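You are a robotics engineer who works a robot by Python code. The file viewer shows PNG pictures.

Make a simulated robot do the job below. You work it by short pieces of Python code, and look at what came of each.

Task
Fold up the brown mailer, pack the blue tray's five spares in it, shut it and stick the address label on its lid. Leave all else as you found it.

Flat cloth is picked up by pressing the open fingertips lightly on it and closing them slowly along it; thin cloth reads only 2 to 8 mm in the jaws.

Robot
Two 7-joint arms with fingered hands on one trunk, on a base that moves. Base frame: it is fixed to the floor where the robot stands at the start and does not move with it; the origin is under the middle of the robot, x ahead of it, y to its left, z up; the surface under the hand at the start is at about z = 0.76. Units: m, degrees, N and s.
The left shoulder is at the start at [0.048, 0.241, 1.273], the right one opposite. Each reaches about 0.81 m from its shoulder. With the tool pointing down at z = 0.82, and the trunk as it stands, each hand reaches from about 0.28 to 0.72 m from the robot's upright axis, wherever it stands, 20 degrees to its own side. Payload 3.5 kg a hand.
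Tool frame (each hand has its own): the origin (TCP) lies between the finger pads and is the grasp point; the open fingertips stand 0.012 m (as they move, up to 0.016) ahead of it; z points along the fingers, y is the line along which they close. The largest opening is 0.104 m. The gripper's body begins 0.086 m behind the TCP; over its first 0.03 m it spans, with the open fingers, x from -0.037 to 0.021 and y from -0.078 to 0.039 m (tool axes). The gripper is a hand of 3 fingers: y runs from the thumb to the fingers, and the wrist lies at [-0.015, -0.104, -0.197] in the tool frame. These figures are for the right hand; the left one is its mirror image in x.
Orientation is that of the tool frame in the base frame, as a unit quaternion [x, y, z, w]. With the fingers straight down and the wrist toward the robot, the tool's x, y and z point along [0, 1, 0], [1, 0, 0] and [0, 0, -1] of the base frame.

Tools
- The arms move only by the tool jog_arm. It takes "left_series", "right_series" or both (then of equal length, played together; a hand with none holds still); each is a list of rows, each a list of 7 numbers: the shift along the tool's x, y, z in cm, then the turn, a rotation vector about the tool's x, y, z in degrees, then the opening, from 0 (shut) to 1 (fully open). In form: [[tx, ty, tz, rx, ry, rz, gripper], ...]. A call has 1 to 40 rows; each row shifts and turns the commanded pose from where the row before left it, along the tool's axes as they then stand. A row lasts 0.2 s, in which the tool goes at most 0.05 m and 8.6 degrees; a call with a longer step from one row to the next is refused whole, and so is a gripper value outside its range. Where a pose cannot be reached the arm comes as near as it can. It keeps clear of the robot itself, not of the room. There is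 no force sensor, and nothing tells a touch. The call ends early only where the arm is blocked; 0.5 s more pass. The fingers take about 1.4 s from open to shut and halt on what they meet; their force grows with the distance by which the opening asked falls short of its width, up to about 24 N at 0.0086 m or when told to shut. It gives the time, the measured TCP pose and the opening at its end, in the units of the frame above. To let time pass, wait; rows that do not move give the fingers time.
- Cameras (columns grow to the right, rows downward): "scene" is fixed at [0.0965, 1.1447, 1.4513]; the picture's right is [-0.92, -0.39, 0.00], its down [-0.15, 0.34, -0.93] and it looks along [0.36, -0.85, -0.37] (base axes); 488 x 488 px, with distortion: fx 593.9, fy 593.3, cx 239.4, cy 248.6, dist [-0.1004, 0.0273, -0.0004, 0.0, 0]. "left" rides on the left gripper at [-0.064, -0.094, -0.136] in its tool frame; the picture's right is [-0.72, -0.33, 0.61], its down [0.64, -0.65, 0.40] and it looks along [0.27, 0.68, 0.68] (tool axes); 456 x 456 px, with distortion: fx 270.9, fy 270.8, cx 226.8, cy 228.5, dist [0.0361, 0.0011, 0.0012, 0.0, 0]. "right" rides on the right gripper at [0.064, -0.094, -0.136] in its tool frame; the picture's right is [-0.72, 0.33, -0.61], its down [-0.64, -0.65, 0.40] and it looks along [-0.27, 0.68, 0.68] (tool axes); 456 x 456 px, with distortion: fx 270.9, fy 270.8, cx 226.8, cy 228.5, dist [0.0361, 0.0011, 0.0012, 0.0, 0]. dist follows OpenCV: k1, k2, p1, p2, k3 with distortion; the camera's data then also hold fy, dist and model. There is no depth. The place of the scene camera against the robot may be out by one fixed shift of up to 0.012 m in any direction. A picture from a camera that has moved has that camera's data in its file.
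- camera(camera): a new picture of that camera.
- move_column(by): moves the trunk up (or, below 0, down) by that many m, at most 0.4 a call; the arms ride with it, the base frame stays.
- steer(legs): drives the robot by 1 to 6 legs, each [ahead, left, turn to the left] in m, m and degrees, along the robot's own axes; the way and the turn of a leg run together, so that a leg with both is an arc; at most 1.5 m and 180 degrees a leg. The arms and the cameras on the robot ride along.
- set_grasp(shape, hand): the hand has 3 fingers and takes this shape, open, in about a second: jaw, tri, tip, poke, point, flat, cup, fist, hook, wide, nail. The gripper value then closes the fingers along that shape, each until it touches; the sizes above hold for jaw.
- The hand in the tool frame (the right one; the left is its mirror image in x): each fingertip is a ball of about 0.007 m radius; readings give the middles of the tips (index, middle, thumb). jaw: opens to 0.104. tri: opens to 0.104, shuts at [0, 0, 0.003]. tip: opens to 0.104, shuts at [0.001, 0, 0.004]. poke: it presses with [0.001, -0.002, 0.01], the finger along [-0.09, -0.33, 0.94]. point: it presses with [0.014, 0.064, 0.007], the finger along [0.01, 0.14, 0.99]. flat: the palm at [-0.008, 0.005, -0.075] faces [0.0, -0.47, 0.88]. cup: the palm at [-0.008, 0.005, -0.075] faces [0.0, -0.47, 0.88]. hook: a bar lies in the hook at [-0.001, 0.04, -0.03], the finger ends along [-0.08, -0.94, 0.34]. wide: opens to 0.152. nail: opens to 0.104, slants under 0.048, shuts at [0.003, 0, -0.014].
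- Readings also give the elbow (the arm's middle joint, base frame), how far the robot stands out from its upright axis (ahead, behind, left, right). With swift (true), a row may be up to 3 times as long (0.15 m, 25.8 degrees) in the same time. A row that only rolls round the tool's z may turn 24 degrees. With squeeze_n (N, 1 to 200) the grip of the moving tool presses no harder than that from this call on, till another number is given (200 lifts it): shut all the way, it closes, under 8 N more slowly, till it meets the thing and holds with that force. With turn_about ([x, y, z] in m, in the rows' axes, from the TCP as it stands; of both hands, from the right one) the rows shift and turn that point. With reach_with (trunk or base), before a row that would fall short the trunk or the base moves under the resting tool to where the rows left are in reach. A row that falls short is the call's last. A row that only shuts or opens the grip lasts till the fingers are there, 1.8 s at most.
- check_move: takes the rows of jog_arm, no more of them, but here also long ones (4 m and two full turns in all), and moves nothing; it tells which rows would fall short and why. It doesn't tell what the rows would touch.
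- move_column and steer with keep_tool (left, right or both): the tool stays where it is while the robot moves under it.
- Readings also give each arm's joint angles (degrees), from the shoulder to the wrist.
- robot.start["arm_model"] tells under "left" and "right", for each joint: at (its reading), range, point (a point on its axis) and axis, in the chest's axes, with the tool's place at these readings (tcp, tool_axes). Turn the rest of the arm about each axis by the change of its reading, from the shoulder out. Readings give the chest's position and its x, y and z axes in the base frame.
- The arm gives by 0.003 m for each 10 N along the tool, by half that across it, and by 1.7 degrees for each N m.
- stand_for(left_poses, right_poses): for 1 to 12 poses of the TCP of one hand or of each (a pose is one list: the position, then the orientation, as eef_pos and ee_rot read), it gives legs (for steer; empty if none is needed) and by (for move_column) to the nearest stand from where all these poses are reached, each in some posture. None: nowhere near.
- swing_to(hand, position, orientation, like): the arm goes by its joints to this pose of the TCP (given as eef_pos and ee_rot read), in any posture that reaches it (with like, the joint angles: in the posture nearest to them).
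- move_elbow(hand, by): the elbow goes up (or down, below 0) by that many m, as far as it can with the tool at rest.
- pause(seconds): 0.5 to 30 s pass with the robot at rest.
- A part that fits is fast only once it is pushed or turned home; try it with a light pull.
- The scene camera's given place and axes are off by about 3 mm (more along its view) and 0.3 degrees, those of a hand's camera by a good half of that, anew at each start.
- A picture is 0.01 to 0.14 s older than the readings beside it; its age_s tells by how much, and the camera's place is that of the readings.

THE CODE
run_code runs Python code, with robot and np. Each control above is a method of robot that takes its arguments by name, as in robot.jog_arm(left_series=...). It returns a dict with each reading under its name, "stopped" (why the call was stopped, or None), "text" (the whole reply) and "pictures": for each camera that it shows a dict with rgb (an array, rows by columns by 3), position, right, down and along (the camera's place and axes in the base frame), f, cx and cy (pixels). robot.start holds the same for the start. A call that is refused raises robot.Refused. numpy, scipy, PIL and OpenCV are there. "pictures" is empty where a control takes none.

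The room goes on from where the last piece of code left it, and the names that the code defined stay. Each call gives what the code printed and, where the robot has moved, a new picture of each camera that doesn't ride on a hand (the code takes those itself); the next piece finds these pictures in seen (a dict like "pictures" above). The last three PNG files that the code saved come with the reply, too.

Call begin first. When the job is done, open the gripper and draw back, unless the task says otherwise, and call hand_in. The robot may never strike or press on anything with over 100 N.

Request:
begin()

```text
The code runs in /workdir/runs/start0.
time: 0.0
left_eef_pos: [0.3167, 0.4742, 1.0214]
left_ee_rot: [0.707, 0.707, 0.001, -0.001]
left_width: 0.1035
left_shape: jaw
left_fingertips: [[-0.0068, 0.0576, 0.0026], [0.0099, 0.0598, 0.004], [0.0, -0.059, 0.0022]]
left_joint angles: [-21.0, 41.6, 49.6, 129.2, 61.1, -87.3, -1.3]
left_elbow: [-0.0253, 0.4584, 1.0751]
right_eef_pos: [0.4292, -0.2434, 0.9664]
right_ee_rot: [0.707, 0.707, 0.0, 0.0]
right_width: 0.1037
right_shape: jaw
right_fingertips: [[0.0063, 0.0583, 0.0037], [-0.011, 0.0584, 0.004], [0.0003, -0.0586, 0.0022]]
right_joint angles: [12.4, 18.9, -6.9, 130.3, 13.0, -98.1, 17.4]
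right_elbow: [0.1167, -0.3357, 0.9908]
trunk travel left (down, up): [-0.368, 0.386]
robot x, y, heading: [0.0041, 0.0042, -0.1]
stands out: [0.504, 0.24, 0.545, 0.397]
chest position: [0.0286, -0.0001, 1.2742]
chest axes: [[0.9968, 0.0, -0.0793], [0.0, 1.0, 0.0], [0.0793, 0.0, 0.9968]]
at 0 s; pictures: scene
```

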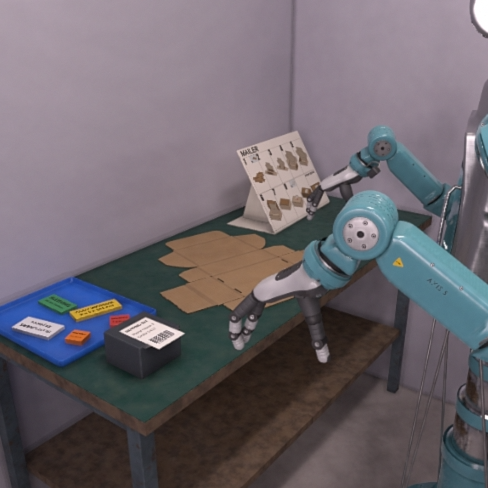

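```python
from PIL import Image
import cv2
print(robot.start.keys())
print(robot.start['arm_model'])
def save(p,name,s=2):
    im=Image.fromarray(np.asarray(p['rgb']).astype(np.uint8))
    im=im.resize((im.width*s,im.height*s),Image.LANCZOS); im.save(name)
for c in ['scene','left','right']:
    r=robot.camera(camera=c)
    p=r['pictures'][c]
    print(c,{k:v for k,v in p.items() if k!='rgb'})
    save(p,c+'.png')
```

```text
dict_keys(['stopped', 'text', 'time', 'left_eef_pos', 'left_ee_rot', 'left_width', 'left_shape', 'left_fingertips', 'left_joint angles', 'left_elbow', 'right_eef_pos', 'right_ee_rot', 'right_width', 'right_shape', 'right_fingertips', 'right_joint angles', 'right_elbow', 'trunk travel left (down, up)', 'robot x, y, heading', 'stands out', 'chest position', 'chest axes', 'pictures', 'arm_model'])
{'left': {'at': [-21.0, 41.55, 49.62, 129.18, 61.06, -87.3, -1.31], 'range': [[-66.0, 170.0], [-23.0, 147.0], [-147.0, 147.0], [2.0, 144.0], [-164.0, 164.0], [-115.0, 115.0], [-172.0, 172.0]], 'point': [[0.02, 0.1735, 0.0], [0.02, 0.2405, 0.0], [-0.0043, 0.3005, -0.0632], [-0.0383, 0.457, -0.2038], [0.0394, 0.4841, -0.1592], [0.1868, 0.4884, -0.0404], [0.2232, 0.4884, -0.0816]], 'axis': [[0.0, -1.0, 0.0], [0.9336, 0.0, -0.3583], [0.2681, -0.6633, 0.6986], [0.5572, -0.4848, -0.6742], [-0.7786, -0.0228, -0.6271], [0.017, -0.9997, 0.0153], [-0.6633, 0.0002, 0.7483]], 'slides': [False, False, False, False, False, False, False], 'tcp': [0.3065, 0.4733, -0.2288], 'tool_axes': [[0.0001, 1.0, -0.0001], [0.9968, -0.0001, 0.0794], [0.0794, -0.0001, -0.9968]]}, 'right': {'at': [12.43, 18.92, -6.87, 130.3, 13.02, -98.06, 17.37], 'range': [[-66.0, 170.0], [-23.0, 147.0], [-147.0, 147.0], [2.0, 144.0], [-164.0, 164.0], [-115.0, 115.0], [-172.0, 172.0]], 'point': [[0.02, -0.1735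, 0.0], [0.02, -0.2405, 0.0], [0.0384, -0.2699, -0.0836], [0.1095, -0.3351, -0.2736], [0.1869, -0.3137, -0.2254], [0.3031, -0.2576, -0.0869], [0.3396, -0.2576, -0.128]], 'axis': [[0.0, -1.0, 0.0], [-0.9766, 0.0, -0.2152], [0.2036, -0.3242, -0.9238], [0.0476, -0.9392, 0.3401], [0.6141, 0.296, 0.7316], [0.2239, -0.9542, 0.1982], [0.6632, 0.0001, -0.7485]], 'slides': [False, False, False, False, False, False, False], 'tcp': [0.4228, -0.2425, -0.2752], 'tool_axes': [[-0.0004, 1.0, -0.0002], [0.9969, 0.0004, 0.0792], [0.0792, -0.0002, -0.9969]]}}
scene {'position': array([0.0965, 1.1447, 1.4513]), 'right': array([-0.9209, -0.3898,  0.    ]), 'down': array([-0.1453,  0.3432, -0.928 ]), 'along': array([ 0.3617, -0.8545, -0.3727]), 'f': 593.9, 'cx': 239.4, 'cy': 248.6, 'fy': 593.3, 'dist': array([-0.1004,  0.0273, -0.0004,  0.    ,  0.    ]), 'model': 'radial', 'age_s': 0.052}
left {'position': array([0.2208, 0.4093, 1.1563]), 'right': array([-0.3258, -0.7199, -0.6129]), 'down': array([-0.6539,  0.6398, -0.4038]), 'along': array([ 0.6828,  0.2692, -0.6792]), 'f': 270.9, 'cx': 226.8, 'cy': 228.5, 'fy': 270.8, 'dist': array([0.0361, 0.0011, 0.0012, 0.    , 0.    ]), 'model': 'radial', 'age_s': 0.024}
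right {'position': array([ 0.3336, -0.1781,  1.1014]), 'right': array([ 0.3272, -0.7186,  0.6136]), 'down': array([-0.653 , -0.6413, -0.4028]), 'along': array([ 0.683 , -0.269 , -0.6791]), 'f': 270.9, 'cx': 226.8, 'cy': 228.5, 'fy': 270.8, 'dist': array([0.0361, 0.0011, 0.0012, 0.    , 0.    ]), 'model': 'radial', 'age_s': 0.025}
at 0 s; pictures: scene.png, left.png, right.png
```

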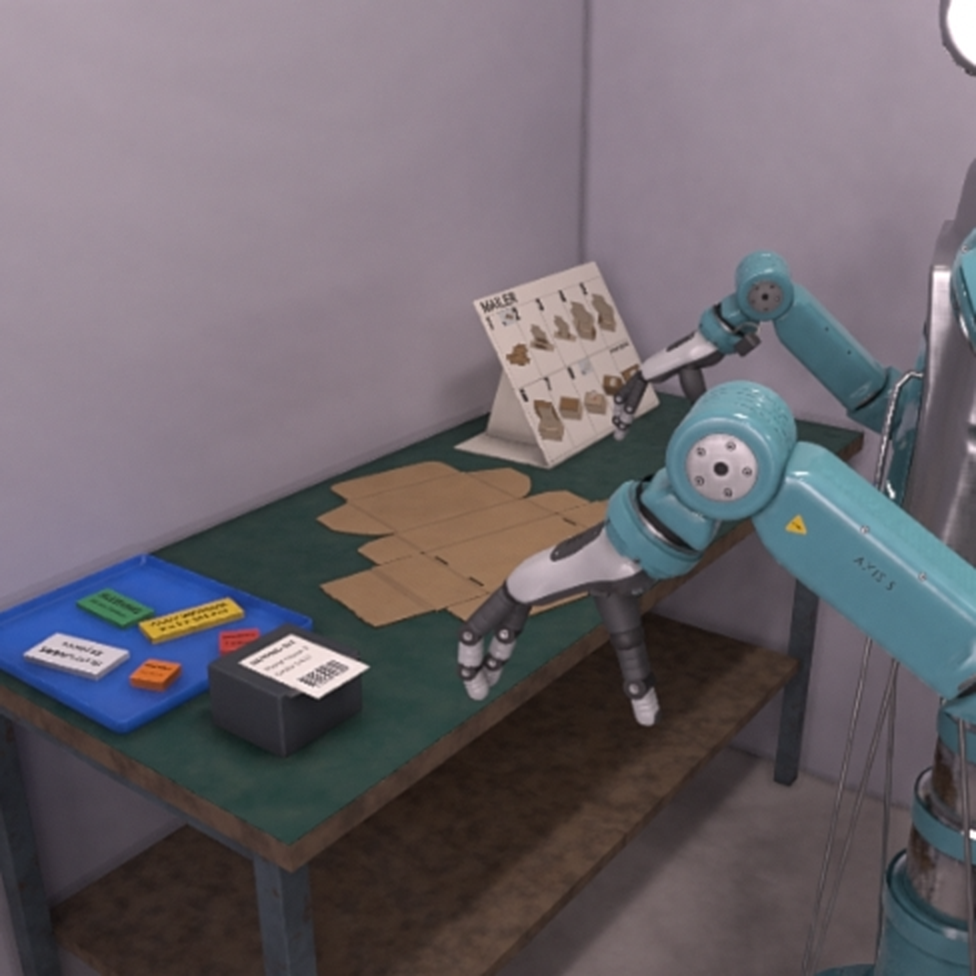

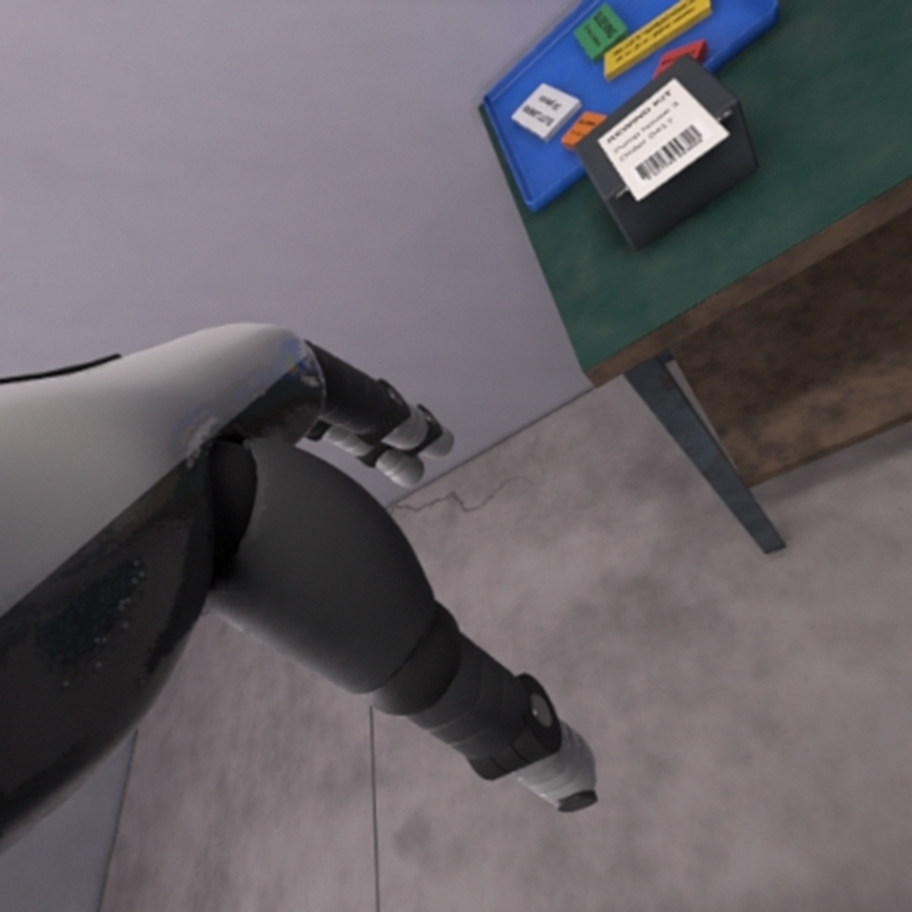

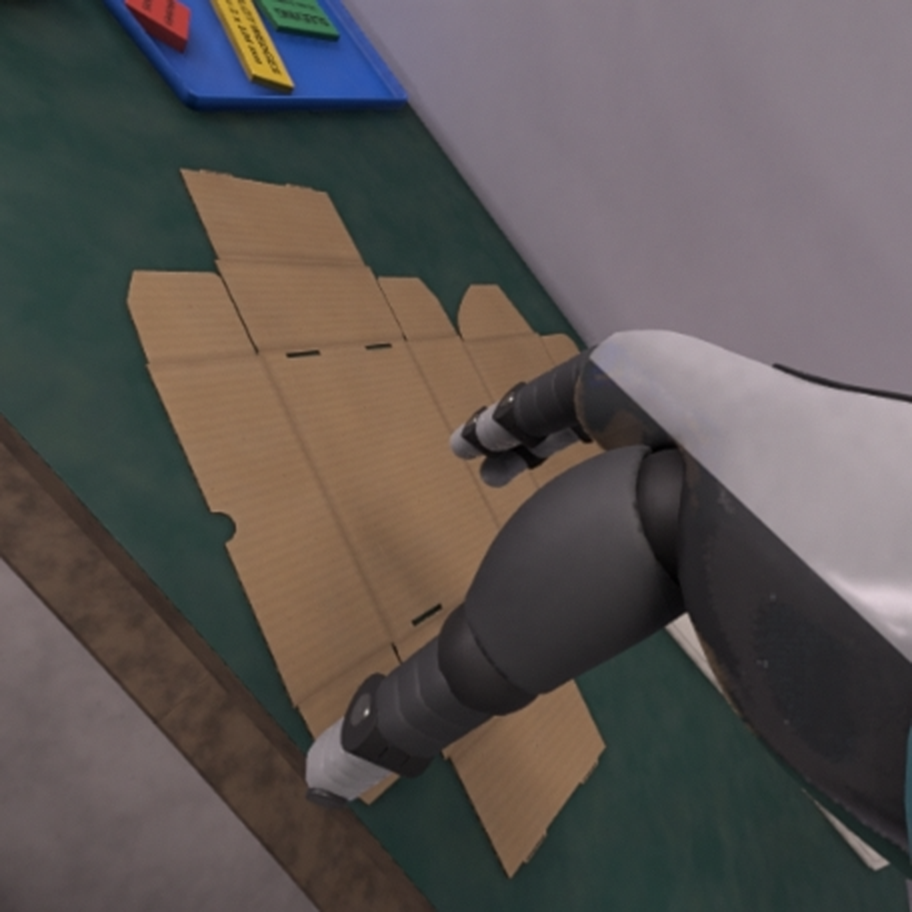

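```python
import numpy as np, cv2, time
from scipy.spatial.transform import Rotation as Rot, Slerp
np.set_printoptions(precision=4,suppress=True)
def Kd(p):
    return np.array([[p['f'],0,p['cx']],[0,p.get('fy',p['f']),p['cy']],[0,0,1.]]), np.array(p.get('dist',np.zeros(5)),float)
def camR(p): return np.array([p['right'],p['down'],p['along']])
def ray(p,u,v):
    K,d=Kd(p)
    xy=cv2.undistortPoints(np.array([[[u,v]]],float),K,d)[0,0]
    r=camR(p).T@np.array([xy[0],xy[1],1]); return r/np.linalg.norm(r)
def onz(p,u,v,z=0.76,s=1):
    if s!=1: u=(u+.5)/s-.5; v=(v+.5)/s-.5
    r=ray(p,u,v); o=np.array(p['position']); return o+r*(z-o[2])/r[2]
def proj(p,P):
    P=np.atleast_2d(np.array(P,float)); K,d=Kd(p)
    C=(P-np.array(p['position']))@camR(p).T
    uv,_=cv2.projectPoints(C.reshape(-1,1,3),np.zeros(3),np.zeros(3),K,d)
    return uv.reshape(-1,2)
def tri(obs,s=1):
    A=np.zeros((3,3));b=np.zeros(3);rs=[]
    for p,u,v in obs:
        if s!=1: u=(u+.5)/s-.5; v=(v+.5)/s-.5
        r=ray(p,u,v);o=np.array(p['position']);M=np.eye(3)-np.outer(r,r);A+=M;b+=M@o;rs.append((M,o))
    X=np.linalg.solve(A,b)
    return X,[float(np.linalg.norm(M@(X-o))) for M,o in rs]
def cam(c): return robot.camera(camera=c)['pictures'][c]
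S0=cam('scene');L0=cam('left');R0=cam('right')
for n,(u,v) in dict(card_bl=(548,467),card_br=(658,405),tbl_fl=(290,845),tbl_fr=(862,432),flapA=(320,586),flapB=(375,626),tray=(120,730),disp=(285,755)).items():
    print(n,onz(S0,u,v,0.76,2))
print(tri([(S0,320,586),(R0,328,193)],2),tri([(S0,375,626),(R0,181,170)],2))
print(tri([(S0,290,845),(L0,585,372)],2))
for n,(u,v) in dict(a=(181,170),b=(328,193),c=(512,876),d=(605,745),e=(258,352),f=(405,340),g=(148,365),h=(297,708),i=(400,660)).items():
    print(n,onz(R0,u,v,0.76,2))
```

```text
card_bl [ 0.7154 -0.6118  0.76  ]
card_br [ 0.636  -1.0218  0.76  ]
tbl_fl [0.5953 0.4079 0.76  ]
tbl_fr [ 0.2472 -1.0115  0.76  ]
flapA [ 0.839  -0.0699  0.76  ]
flapB [0.7202 0.0009 0.76  ]
tray [0.8602 0.3167 0.76  ]
disp [0.6752 0.2855 0.76  ]
(array([ 0.836 , -0.0655,  0.7619]), [0.0006374094958747656, 0.00063740949587471]) (array([0.7151, 0.0077, 0.7624]), [0.0022166781088586033, 0.0022166781088584905])
(array([0.5948, 0.4063, 0.7564]), [0.002526534830588965, 0.002526534830589024])
a [0.7144 0.0083 0.76  ]
b [ 0.8377 -0.065   0.76  ]
c [ 0.417  -0.4857  0.76  ]
d [ 0.5377 -0.5576  0.76  ]
e [ 0.621  -0.1307  0.76  ]
f [ 0.7528 -0.2124  0.76  ]
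g [ 0.5523 -0.0919  0.76  ]
h [ 0.4292 -0.2951  0.76  ]
i [ 0.4902 -0.3454  0.76  ]
at 0 s; pictures: none, as the robot has not moved
```

```python
ST={'r':robot.start}
CMD={}
def upd(r):
    ST['r']=r; return r
def meas(h):
    r=ST['r']; return np.array(r[h+'_eef_pos']),Rot.from_quat(r[h+'_ee_rot']).as_matrix()
def sync(h=None):
    for k in ([h] if h else ['left','right']):
        p,R=meas(k); g=CMD[k][2] if k in CMD else 1.0
        CMD[k]=[p,R,g]
sync()
def Rz(a): return Rot.from_euler('z',a,degrees=True).as_matrix()
def Rx(a): return Rot.from_euler('x',a,degrees=True).as_matrix()
def Ry(a): return Rot.from_euler('y',a,degrees=True).as_matrix()
def Rax(ax,a):
    ax=np.array(ax,float); return Rot.from_rotvec(ax/np.linalg.norm(ax)*np.radians(a)).as_matrix()
RD=np.array([[0,1,0],[1,0,0],[0,0,-1.]]).T
def ang(Ra,Rb): return np.degrees(np.linalg.norm(Rot.from_matrix(Ra.T@Rb).as_rotvec()))
def fill(h,wps):
    out=[];cur=CMD[h]
    for w in wps:
        w=list(w)+[None]*(3-len(w))
        cur=[np.array(w[0],float) if w[0] is not None else cur[0], w[1] if w[1] is not None else cur[1], w[2] if w[2] is not None else cur[2]]
        out.append(cur)
    return out
def plan(W,step=0.03,astep=7.5):
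    hs=list(W); F={h:fill(h,W[h]) for h in hs}
    n=len(F[hs[0]]); P={h:[] for h in hs}; prev={h:CMD[h] for h in hs}
    for i in range(n):
        k=1
        for h in hs:
            a,b=prev[h],F[h][i]
            k=max(k,int(np.ceil(np.linalg.norm(b[0]-a[0])/step-1e-6)),int(np.ceil(ang(a[1],b[1])/astep-1e-6)))
        for h in hs:
            a,b=prev[h],F[h][i]; rv=Rot.from_matrix(a[1].T@b[1]).as_rotvec()
            for j in range(1,k+1):
                t=j/k; P[h].append([a[0]+(b[0]-a[0])*t,a[1]@Rot.from_rotvec(rv*t).as_matrix(),a[2]+(b[2]-a[2])*t])
            prev[h]=b
    return P
def rows(a,poses):
    out=[]
    for b in poses:
        d=a[1].T@(b[0]-a[0])*100; rv=np.degrees(Rot.from_matrix(a[1].T@b[1]).as_rotvec())
        out.append([float(x) for x in d]+[float(x) for x in rv]+[float(np.clip(b[2],0,1))]); a=b
    return out
def rep(hs=('left','right')):
    r=ST['r']
    for h in hs:
        p,R=meas(h)
        print(h,'t',r['time'],'pos',p,'err mm',np.round((p-CMD[h][0])*1000,1),'aerr',round(ang(R,CMD[h][1]),1),'w',r[h+'_width'],'q',r[h+'_joint angles'])
def go(left=None,right=None,step=0.03,astep=7.5,quiet=False,**kw):
    W={}
    if left is not None: W['left']=left
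    if right is not None: W['right']=right
    P=plan(W,step,astep); n=len(next(iter(P.values())))
    for i in range(0,n,40):
        a={h+'_series':rows(CMD[h],P[h][i:i+40]) for h in P}
        r=upd(robot.jog_arm(**a,**kw))
        for h in P: CMD[h]=list(P[h][min(i+40,n)-1])
        if r['stopped']:
            print('STOPPED',r['stopped']); rep(P.keys())
            for h in P: sync(h)
            return False
    if not quiet: rep(P.keys())
    return True
def chk(left=None,right=None):
    a={}
    for h,w in (('left',left),('right',right)):
        if w is not None: a[h+'_series']=rows(CMD[h],fill(h,w))
    r=robot.check_move(**a); print(r['text']); return r
r=go(right=[([0.45,-0.26,1.15],RD)])
print(ST['r']['text'])
R1=cam('right'); save(R1,'right.png')
```

```text
right t 1.9 pos [ 0.45   -0.2621  1.1491] err mm [ 0.  -2.1 -0.9] aerr 0.1 w 0.1036 q [53.6, 41.7, -19.7, 127.6, 49.1, -115.4, 42.0]
time: 1.9
left_eef_pos: [0.3167, 0.4742, 1.0212]
left_ee_rot: [0.707, 0.707, 0.001, -0.001]
left_width: 0.1035
left_shape: jaw
left_fingertips: [[-0.0068, 0.0576, 0.0026], [0.0099, 0.0598, 0.004], [0.0, -0.059, 0.0022]]
left_joint angles: [-21.0, 41.5, 49.6, 129.2, 61.0, -87.3, -1.3]
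left_elbow: [-0.0253, 0.4584, 1.0751]
right_eef_pos: [0.45, -0.2621, 1.1491]
right_ee_rot: [0.707, 0.707, -0.001, 0.0]
right_width: 0.1036
right_shape: jaw
right_fingertips: [[0.0063, 0.0583, 0.0037], [-0.011, 0.0584, 0.004], [0.0003, -0.0586, 0.0022]]
right_joint angles: [53.6, 41.7, -19.7, 127.6, 49.1, -115.4, 42.0]
right_elbow: [0.2402, -0.4321, 1.1405]
right joints allow a turn about the tool's z of: [140.0, -210.0]
trunk travel left (down, up): [-0.368, 0.386]
robot x, y, heading: [0.0041, 0.0042, -0.1]
stands out: [0.526, 0.24, 0.545, 0.509]
chest position: [0.0286, -0.0001, 1.2743]
chest axes: [[0.9968, 0.0, -0.0793], [0.0, 1.0, 0.0], [0.0793, 0.0, 0.9968]]
at 2 s; pictures: scene, right.png
```

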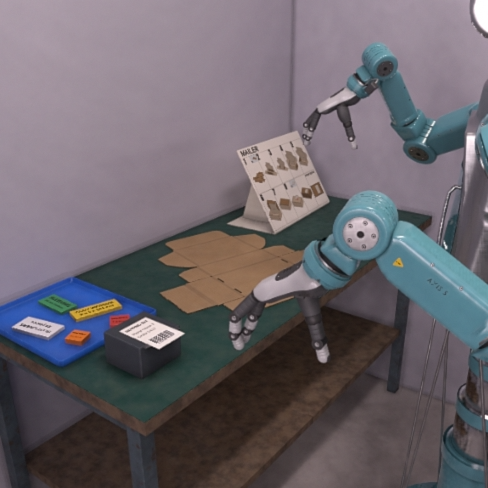

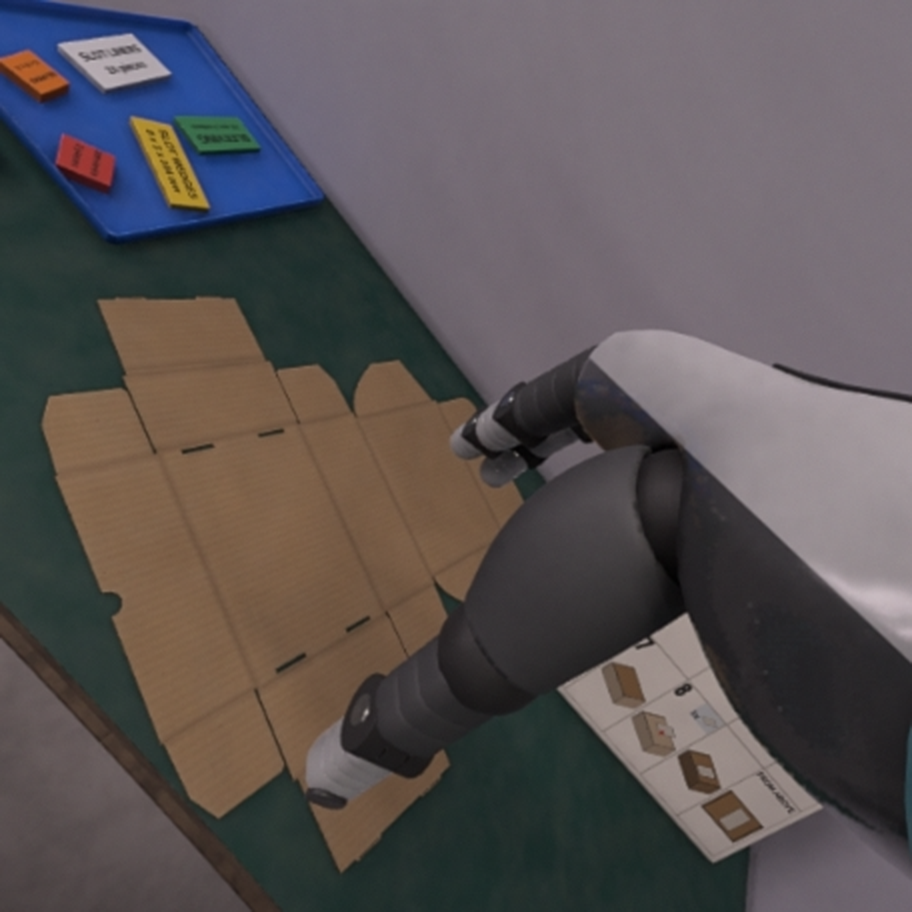

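```python
S1=seen['scene']
print(onz(R1,714,862,0.76,2),onz(R1,558,688,0.76,2))
print(tri([(S0,658,405),(R1,714,862)],2),tri([(S0,548,467),(R1,558,688)],2))
def ortho(p,c,yaw,w,h,z=0.76,res=0.001):
    # image up = direction yaw, image right = yaw-90
    R=Rz(yaw); W=int(w/res);H=int(h/res)
    uu,vv=np.meshgrid(np.arange(W),np.arange(H))
    loc=np.stack([-(vv-H/2)*res,-(uu-W/2)*res,0*uu],-1).reshape(-1,3)
    P=loc@R.T+np.array([c[0],c[1],z])
    C=(P-np.array(p['position']))@camR(p).T
    K,d=Kd(p); x=C[:,0]/C[:,2];y=C[:,1]/C[:,2];r2=x*x+y*y
    k=1+d[0]*r2+d[1]*r2*r2
    xd=x*k+2*d[2]*x*y+d[3]*(r2+2*x*x); yd=y*k+d[2]*(r2+2*y*y)+2*d[3]*x*y
    u=K[0,0]*xd+K[0,2];v=K[1,1]*yd+K[1,2]
    u[C[:,2]<0.01]=-10
    return cv2.remap(np.asarray(p['rgb']).astype(np.uint8),u.reshape(H,W).astype(np.float32),v.reshape(H,W).astype(np.float32),cv2.INTER_CUBIC)
def grid(im,res,st=0.05):
    im=np.ascontiguousarray(im);H,W=im.shape[:2];o=im.copy()
    for k in range(-40,41):
        u=int(round(W/2-k*st/res));v=int(round(H/2-k*st/res))
        if 0<=u<W: cv2.line(o,(u,0),(u,H),(255,255,255),1);cv2.putText(im,'%d'%round(k*st*1000),(u+2,12),0,0.4,(255,255,0),1)
        if 0<=v<H: cv2.line(o,(0,v),(W,v),(255,255,255),1);cv2.putText(im,'%d'%round(k*st*1000),(2,v-2),0,0.4,(255,255,0),1)
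    return cv2.addWeighted(im,0.8,o,0.2,0)
Image.fromarray(grid(ortho(R1,(0.62,-0.28),-31.3,0.9,0.8),0.001)).save('o1.png')
Image.fromarray(grid(ortho(S1,(0.62,-0.28),-31.3,0.9,0.8),0.001)).save('o2.png')
Image.fromarray(grid(ortho(S1,(0.62,-0.28),-13.8,1.8,1.0,res=0.002),0.002,0.1)).save('o3.png')
```

```text
[ 0.6334 -1.0242  0.76  ] [ 0.693  -0.6867  0.76  ]
(array([ 0.6363, -1.0283,  0.7576]), [0.0014271156447832512, 0.0014271156447834379]) (array([ 0.7482, -0.7449,  0.7017]), [0.01515807318634683, 0.015158073186346944])
at 2 s; pictures: o1.png, o2.png, o3.png
```

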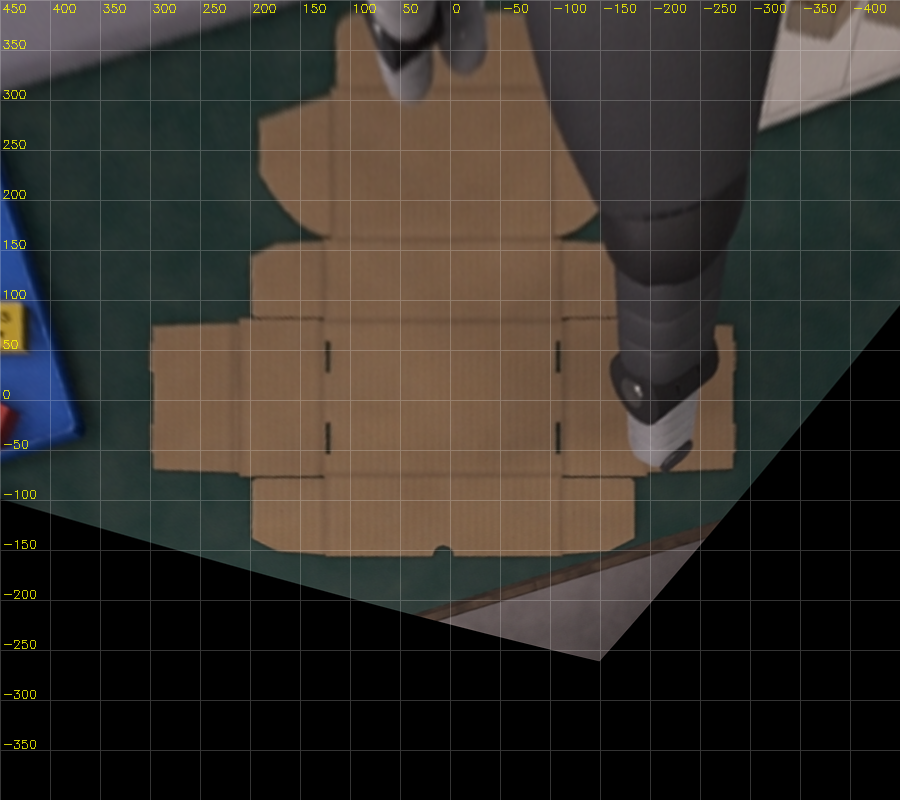

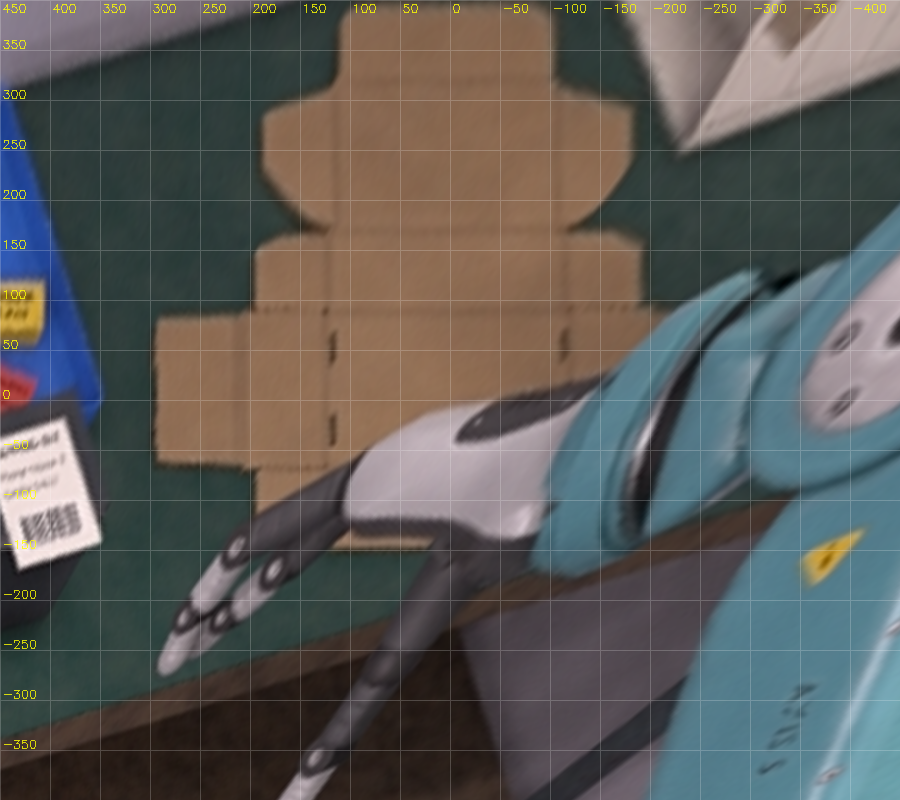

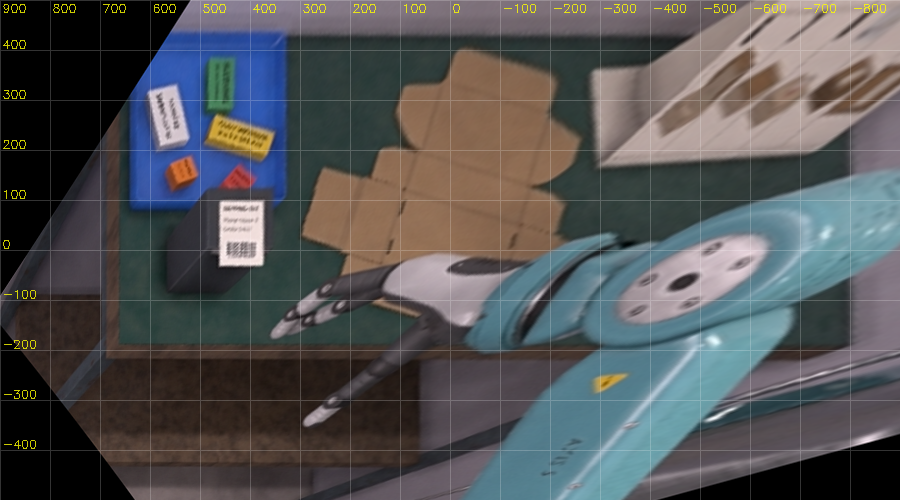

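```python
CAMT={}
for h,p in (('left',L0),('right',R0)):
    pos=np.array(robot.start[h+'_eef_pos']);R=Rot.from_quat(robot.start[h+'_ee_rot']).as_matrix()
    CAMT[h]=(R.T@(p['position']-pos),camR(p)@R)   # pos in tool, rows right/down/along in tool
print(CAMT)
def look(h,cpos,target,uv,Rref):
    c,M=CAMT[h]
    d=M.T@np.array([(uv[0]-226.8)/270.9,(uv[1]-228.5)/270.8,1]);d/=np.linalg.norm(d)
    w=np.array(target,float)-np.array(cpos,float);w/=np.linalg.norm(w)
    a=Rref@d; ax=np.cross(a,w); R=Rax(ax,np.degrees(np.arctan2(np.linalg.norm(ax),a@w)))@Rref
    return np.array(cpos)-R@c,R
p,R=look('right',(0.40,-0.68,1.10),(0.72,-0.83,0.89),(170,110),Rz(-45)@RD)
print(p,R)
chk(right=[(p,R)])
```

```text
{'left': (array([-0.0645, -0.0959, -0.1351]), array([[-0.7216, -0.3258,  0.6109],
       [ 0.6387, -0.6539,  0.4056],
       [ 0.2673,  0.6828,  0.68  ]])), 'right': (array([ 0.0653, -0.0956, -0.135 ]), array([[-0.7186,  0.3272, -0.6136],
       [-0.6413, -0.653 ,  0.4028],
       [-0.269 ,  0.683 ,  0.6791]]))}
[ 0.4477 -0.7852  0.9648] [[ 0.6136  0.7838  0.095 ]
 [ 0.7846 -0.6189  0.0383]
 [ 0.0888  0.0511 -0.9947]]
right hand would fall short: row 1 (row 1: the arm is stretched; short by 0.006 m and 0.0 degrees; the last pose is in reach with the trunk moved by -0.05 m; with reach_with the robot looks for a place from which the rows are in reach)
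right fingertips at the last pose, as now bent (base frame): [[0.497, -0.816, 0.965], [0.487, -0.83, 0.963], [0.401, -0.748, 0.96]]
at 2 s; pictures: scene
```

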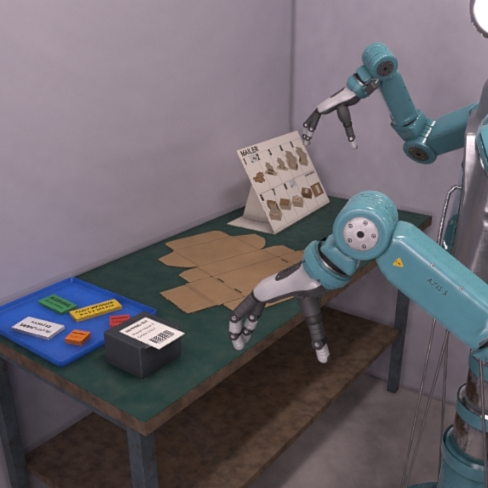

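```python
p,R=look('right',(0.44,-0.62,1.12),(0.72,-0.83,0.89),(170,110),Rz(-45)@RD)
go(right=[(p,R)],step=0.04)
R2=cam('right'); save(R2,'right.png')
```

```text
right t 5.2 pos [ 0.4631 -0.739   0.9853] err mm [ 3.4 -1.1 -3. ] aerr 0.2 w 0.1036 q [38.5, 63.5, -11.2, 50.5, 44.7, -57.9, 18.7]
at 5 s; pictures: scene, right.png
```

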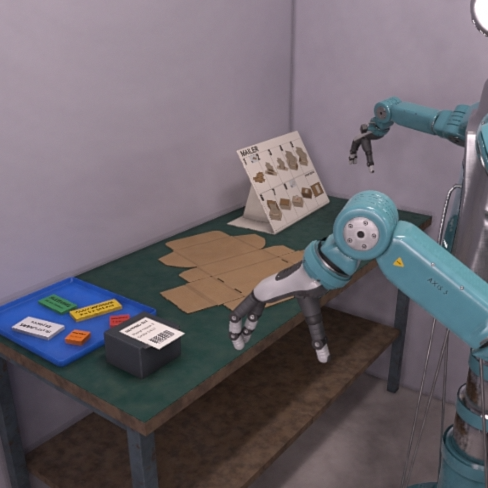

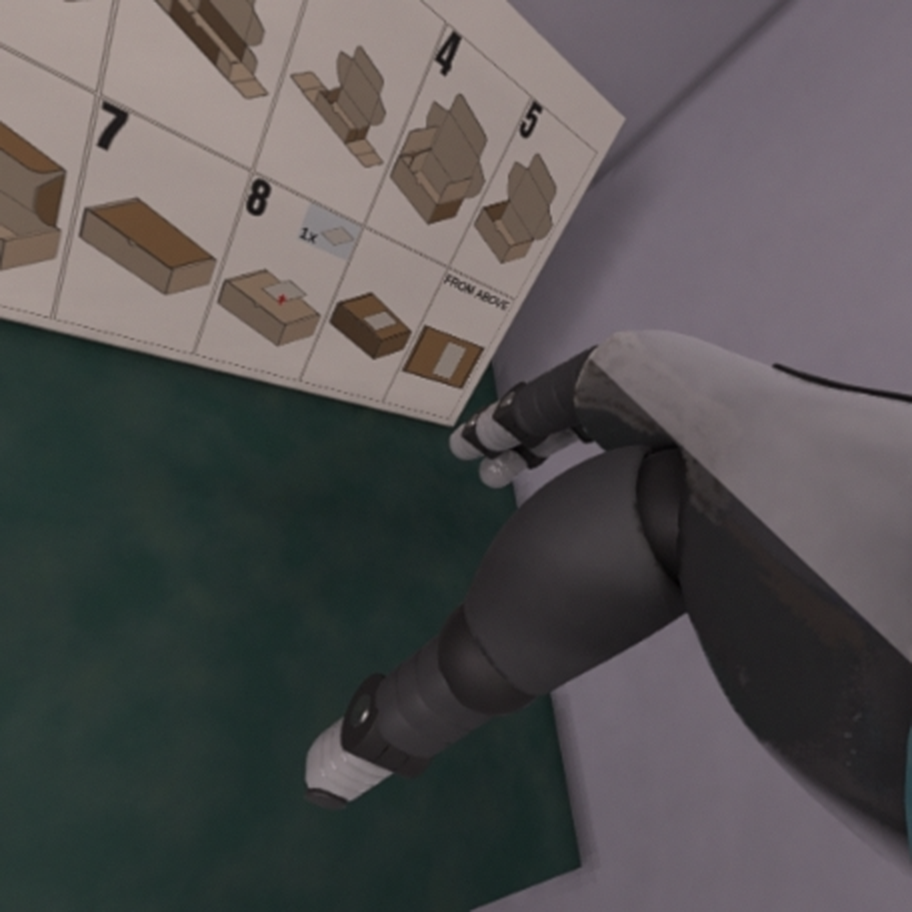

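```python
p,R=look('right',(0.50,-0.62,1.08),(0.76,-0.70,0.92),(170,110),Rz(-30)@RD)
print(p)
go(right=[(p,R)],step=0.04)
R3=cam('right'); save(R3,'right.png')
def crop(p,box,name,s=4,rot=0,gain=1.0):
    a=np.clip(np.asarray(p['rgb']).astype(float)*gain,0,255).astype(np.uint8)
    im=Image.fromarray(a).crop(box); im=im.resize((im.width*s,im.height*s),Image.LANCZOS)
    if rot: im=im.rotate(rot,Image.BICUBIC,expand=True)
    im.save(name)
crop(R2,(0,0,320,230),'c2.png',4,0,1.5)
crop(R3,(0,0,340,250),'c3.png',4,0,1.5)
```

```text
[ 0.5636 -0.7228  0.9496]
right t 6.2 pos [ 0.5215 -0.7288  0.965 ] err mm [-42.1  -6.   15.4] aerr 8.0 w 0.1036 q [69.5, 50.3, -17.2, 11.4, 45.9, -45.0, -14.7]
at 6 s; pictures: scene, right.png, c2.png, c3.png
```

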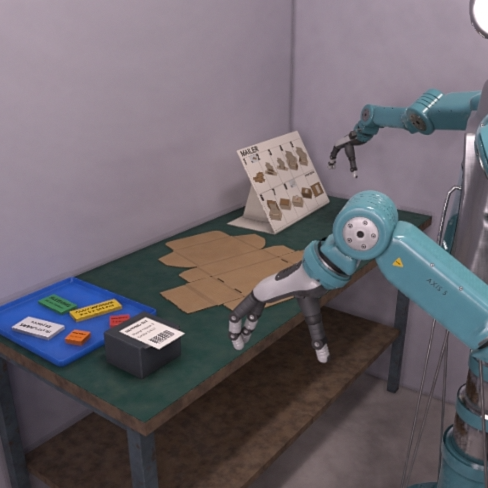

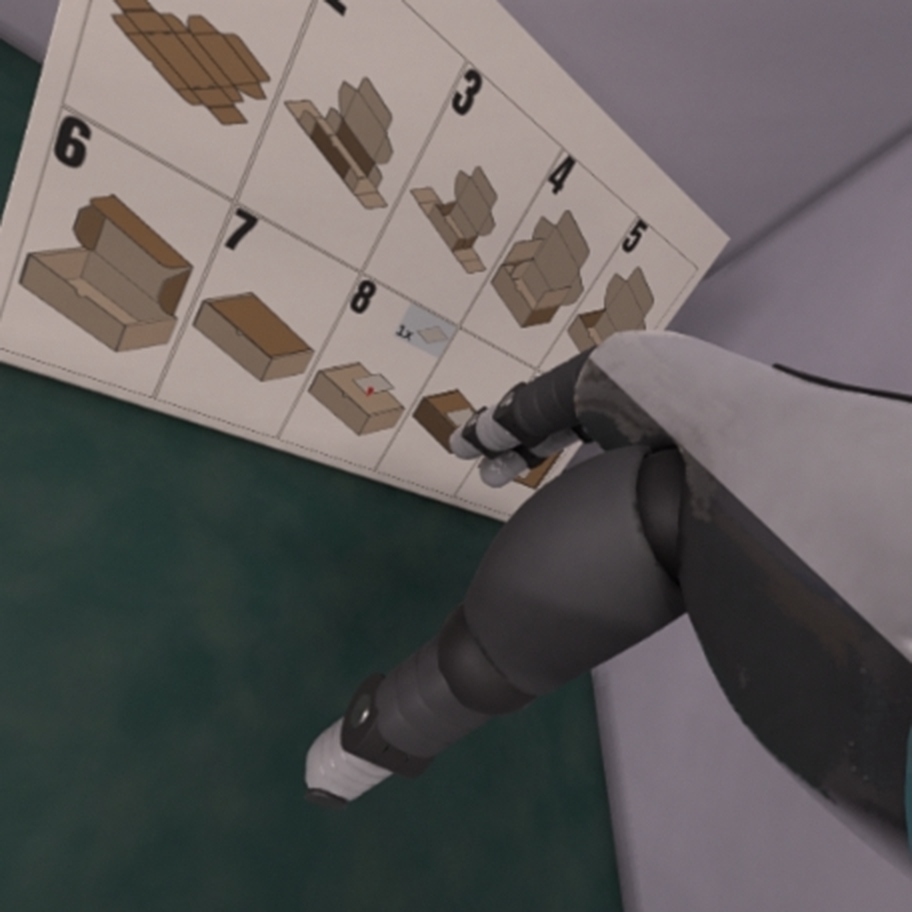

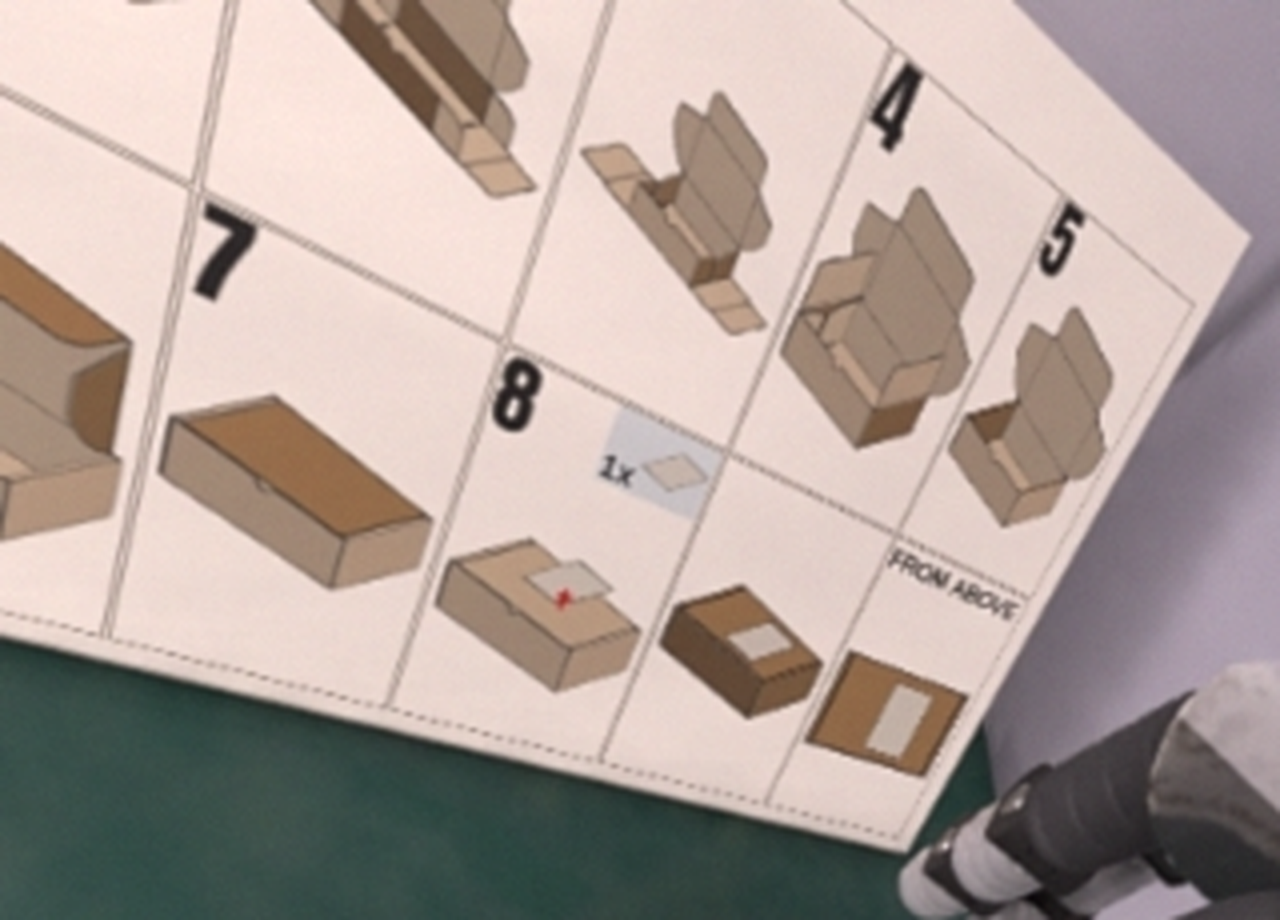

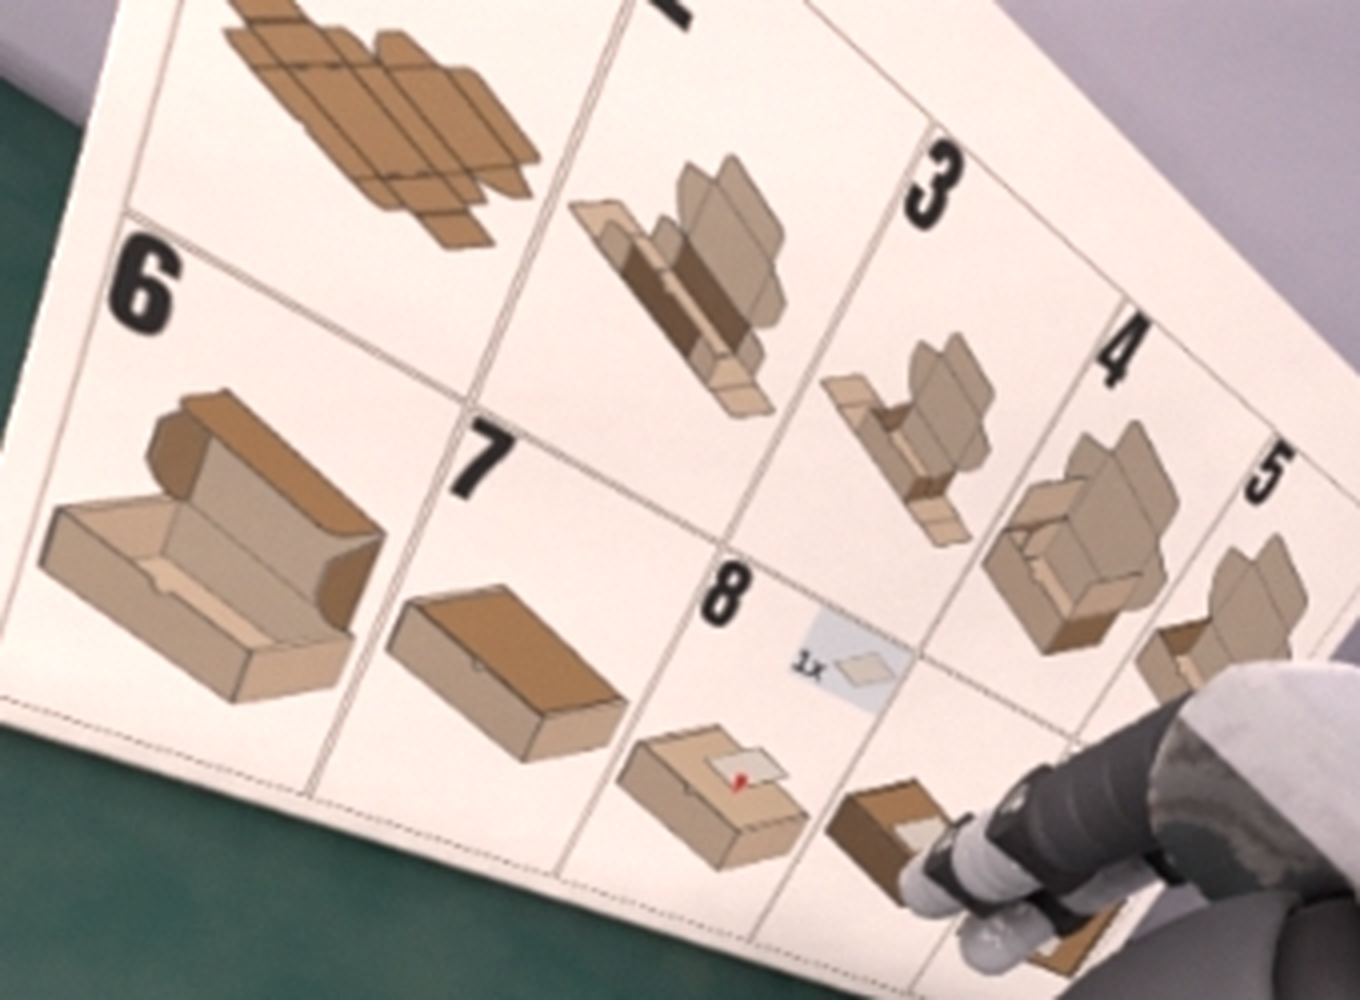

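```python
print(ST['r']['text']); print(ST['r'].keys())
sync('right')
go(right=[([0.45,-0.45,1.02],Rz(-30)@RD)],step=0.04)
print(ST['r']['text'])
```

```text
time: 6.2
left_eef_pos: [0.3166, 0.4742, 1.0217]
left_ee_rot: [0.707, 0.707, 0.001, -0.001]
left_width: 0.1035
left_shape: jaw
left_fingertips: [[-0.0068, 0.0576, 0.0026], [0.0099, 0.0598, 0.004], [0.0, -0.059, 0.0022]]
left_joint angles: [-21.0, 41.6, 49.8, 129.3, 61.2, -87.4, -1.2]
left_elbow: [-0.0268, 0.457, 1.0722]
right_eef_pos: [0.5215, -0.7288, 0.965]
right_ee_rot: [0.89, 0.455, 0.016, 0.016]
right_width: 0.1036
right_shape: jaw
right_fingertips: [[0.0063, 0.0583, 0.0037], [-0.011, 0.0584, 0.004], [0.0003, -0.0586, 0.0022]]
right_joint angles: [69.5, 50.3, -17.2, 11.4, 45.9, -45.0, -14.7]
right_elbow: [0.2403, -0.4678, 1.2131]
right hand out of reach, approached as far as the arm can: row 2 (row 2: the arm is stretched; short by 0.011 m and 2.0 degrees)
right joints allow a turn about the tool's z of: [0.0, 0.0]
trunk travel left (down, up): [-0.368, 0.386]
robot x, y, heading: [0.0041, 0.0042, -0.1]
stands out: [0.583, 0.24, 0.545, 0.788]
chest position: [0.0285, 0.0003, 1.2739]
chest axes: [[0.9968, 0.0, -0.0797], [0.0, 1.0, 0.0001], [0.0797, -0.0001, 0.9968]]
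dict_keys(['stopped', 'text', 'time', 'left_eef_pos', 'left_ee_rot', 'left_width', 'left_shape', 'left_fingertips', 'left_joint angles', 'left_elbow', 'right_eef_pos', 'right_ee_rot', 'right_width', 'right_shape', 'right_fingertips', 'right_joint angles', 'right_elbow', 'right hand out of reach, approached as far as the arm can', "right joints allow a turn about the tool's z of", 'trunk travel left (down, up)', 'robot x, y, heading', 'stands out', 'chest position', 'chest axes', 'pictures'])
right t 8.6 pos [ 0.4468 -0.4527  1.022 ] err mm [-3.2 -2.7  2. ] aerr 0.5 w 0.1036 q [12.8, 64.7, -2.9, 117.8, 38.9, -85.0, 54.2]
time: 8.6
left_eef_pos: [0.3167, 0.4741, 1.0215]
left_ee_rot: [0.707, 0.707, 0.001, -0.001]
left_width: 0.1035
left_shape: jaw
left_fingertips: [[-0.0068, 0.0576, 0.0026], [0.0099, 0.0598, 0.004], [0.0, -0.059, 0.0022]]
left_joint angles: [-21.0, 41.6, 49.6, 129.2, 61.0, -87.3, -1.3]
left_elbow: [-0.0254, 0.4543, 1.0727]
right_eef_pos: [0.4468, -0.4527, 1.022]
right_ee_rot: [0.866, 0.499, 0.001, 0.004]
right_width: 0.1036
right_shape: jaw
right_fingertips: [[0.0063, 0.0583, 0.0037], [-0.011, 0.0584, 0.004], [0.0003, -0.0586, 0.0022]]
right_joint angles: [12.8, 64.7, -2.9, 117.8, 38.9, -85.0, 54.2]
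right_elbow: [0.0926, -0.5126, 1.1499]
right joints allow a turn about the tool's z of: [120.0, -210.0]
trunk travel left (down, up): [-0.368, 0.386]
robot x, y, heading: [0.0041, 0.0042, -0.1]
stands out: [0.511, 0.24, 0.545, 0.588]
chest position: [0.0297, 0.0003, 1.2743]
chest axes: [[0.9969, 0.0, -0.0793], [0.0, 1.0, 0.0001], [0.0793, -0.0001, 0.9969]]
at 9 s; pictures: scene
```

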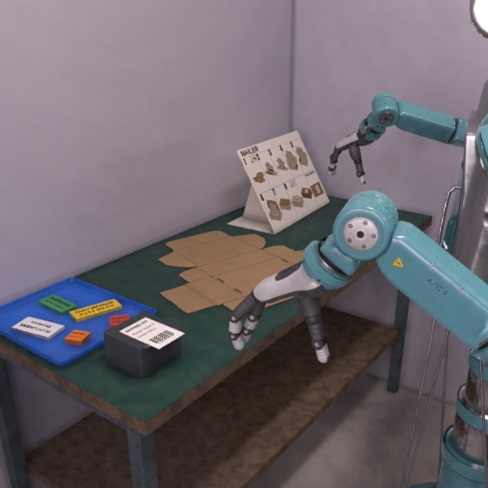

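```python
def go(left=None,right=None,step=0.03,astep=7.5,quiet=False,**kw):
    W={}
    if left is not None: W['left']=left
    if right is not None: W['right']=right
    P=plan(W,step,astep); return play(P,quiet,**kw)
def play(P,quiet=False,**kw):
    n=len(next(iter(P.values())))
    for i in range(0,n,40):
        a={h+'_series':rows(CMD[h],P[h][i:i+40]) for h in P}
        r=upd(robot.jog_arm(**a,**kw))
        for h in P: CMD[h]=list(P[h][min(i+40,n)-1])
        odd=[k for k in r if k not in STD]
        for k in odd: print('NOTE',k,r[k])
        if r['stopped'] or any('reach' in k for k in odd):
            print('STOPPED',r['stopped']); rep(P.keys())
            for h in P: sync(h)
            return False
    if not quiet: rep(P.keys())
    return True
STD=set(robot.start.keys())|{"right joints allow a turn about the tool's z of","left joints allow a turn about the tool's z of"}
upd(robot.pause(seconds=1)); rep()
for i in range(3):
    go(right=[(None,)])
```

```text
left t 9.6 pos [0.3167 0.4742 1.0214] err mm [0. 0. 0.] aerr 0.0 w 0.1035 q [-21.0, 41.5, 49.6, 129.2, 61.1, -87.3, -1.3]
right t 9.6 pos [ 0.4471 -0.4529  1.022 ] err mm [-2.9 -2.9  2. ] aerr 0.4 w 0.1036 q [12.8, 64.7, -2.8, 117.7, 39.1, -84.9, 54.1]
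right t 9.9 pos [ 0.4471 -0.4529  1.022 ] err mm [-2.9 -2.9  2. ] aerr 0.4 w 0.1036 q [12.8, 64.7, -2.8, 117.7, 39.1, -84.9, 54.1]
right t 10.2 pos [ 0.447  -0.4529  1.022 ] err mm [-3.  -2.9  2. ] aerr 0.4 w 0.1036 q [12.8, 64.7, -2.8, 117.7, 39.1, -84.9, 54.1]
right t 10.5 pos [ 0.447  -0.4529  1.022 ] err mm [-3.  -2.9  2. ] aerr 0.4 w 0.1036 q [12.8, 64.7, -2.8, 117.7, 39.1, -84.9, 54.1]
at 11 s; pictures: scene
```

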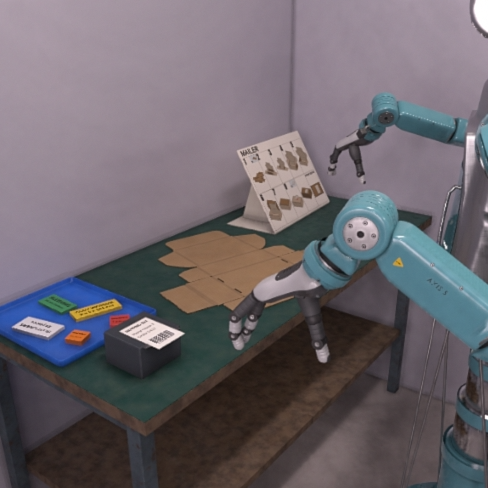

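```python
sync()
chk(left=[([0.33,0.42,1.02],Rz(-100)@RD)])
go(left=[([0.33,0.42,1.02],Rz(-100)@RD)],step=0.04)
L1=cam('left'); save(L1,'left.png')
Image.fromarray(grid(ortho(L1,(0.2,0.0),0,1.6,1.6,z=0.0,res=0.002),0.002,0.1)).save('o3.png')
```

```text
every row is in reach
left fingertips at the last pose, as now bent (base frame): [[0.313, 0.363, 1.018], [0.33, 0.359, 1.017], [0.34, 0.477, 1.018]]
left t 13.9 pos [0.3299 0.4186 1.0211] err mm [-0.1 -1.4  1.1] aerr 0.2 w 0.1035 q [10.2, 69.7, 3.2, 98.0, 108.8, -101.1, -86.1]
at 14 s; pictures: scene, left.png, o3.png
```

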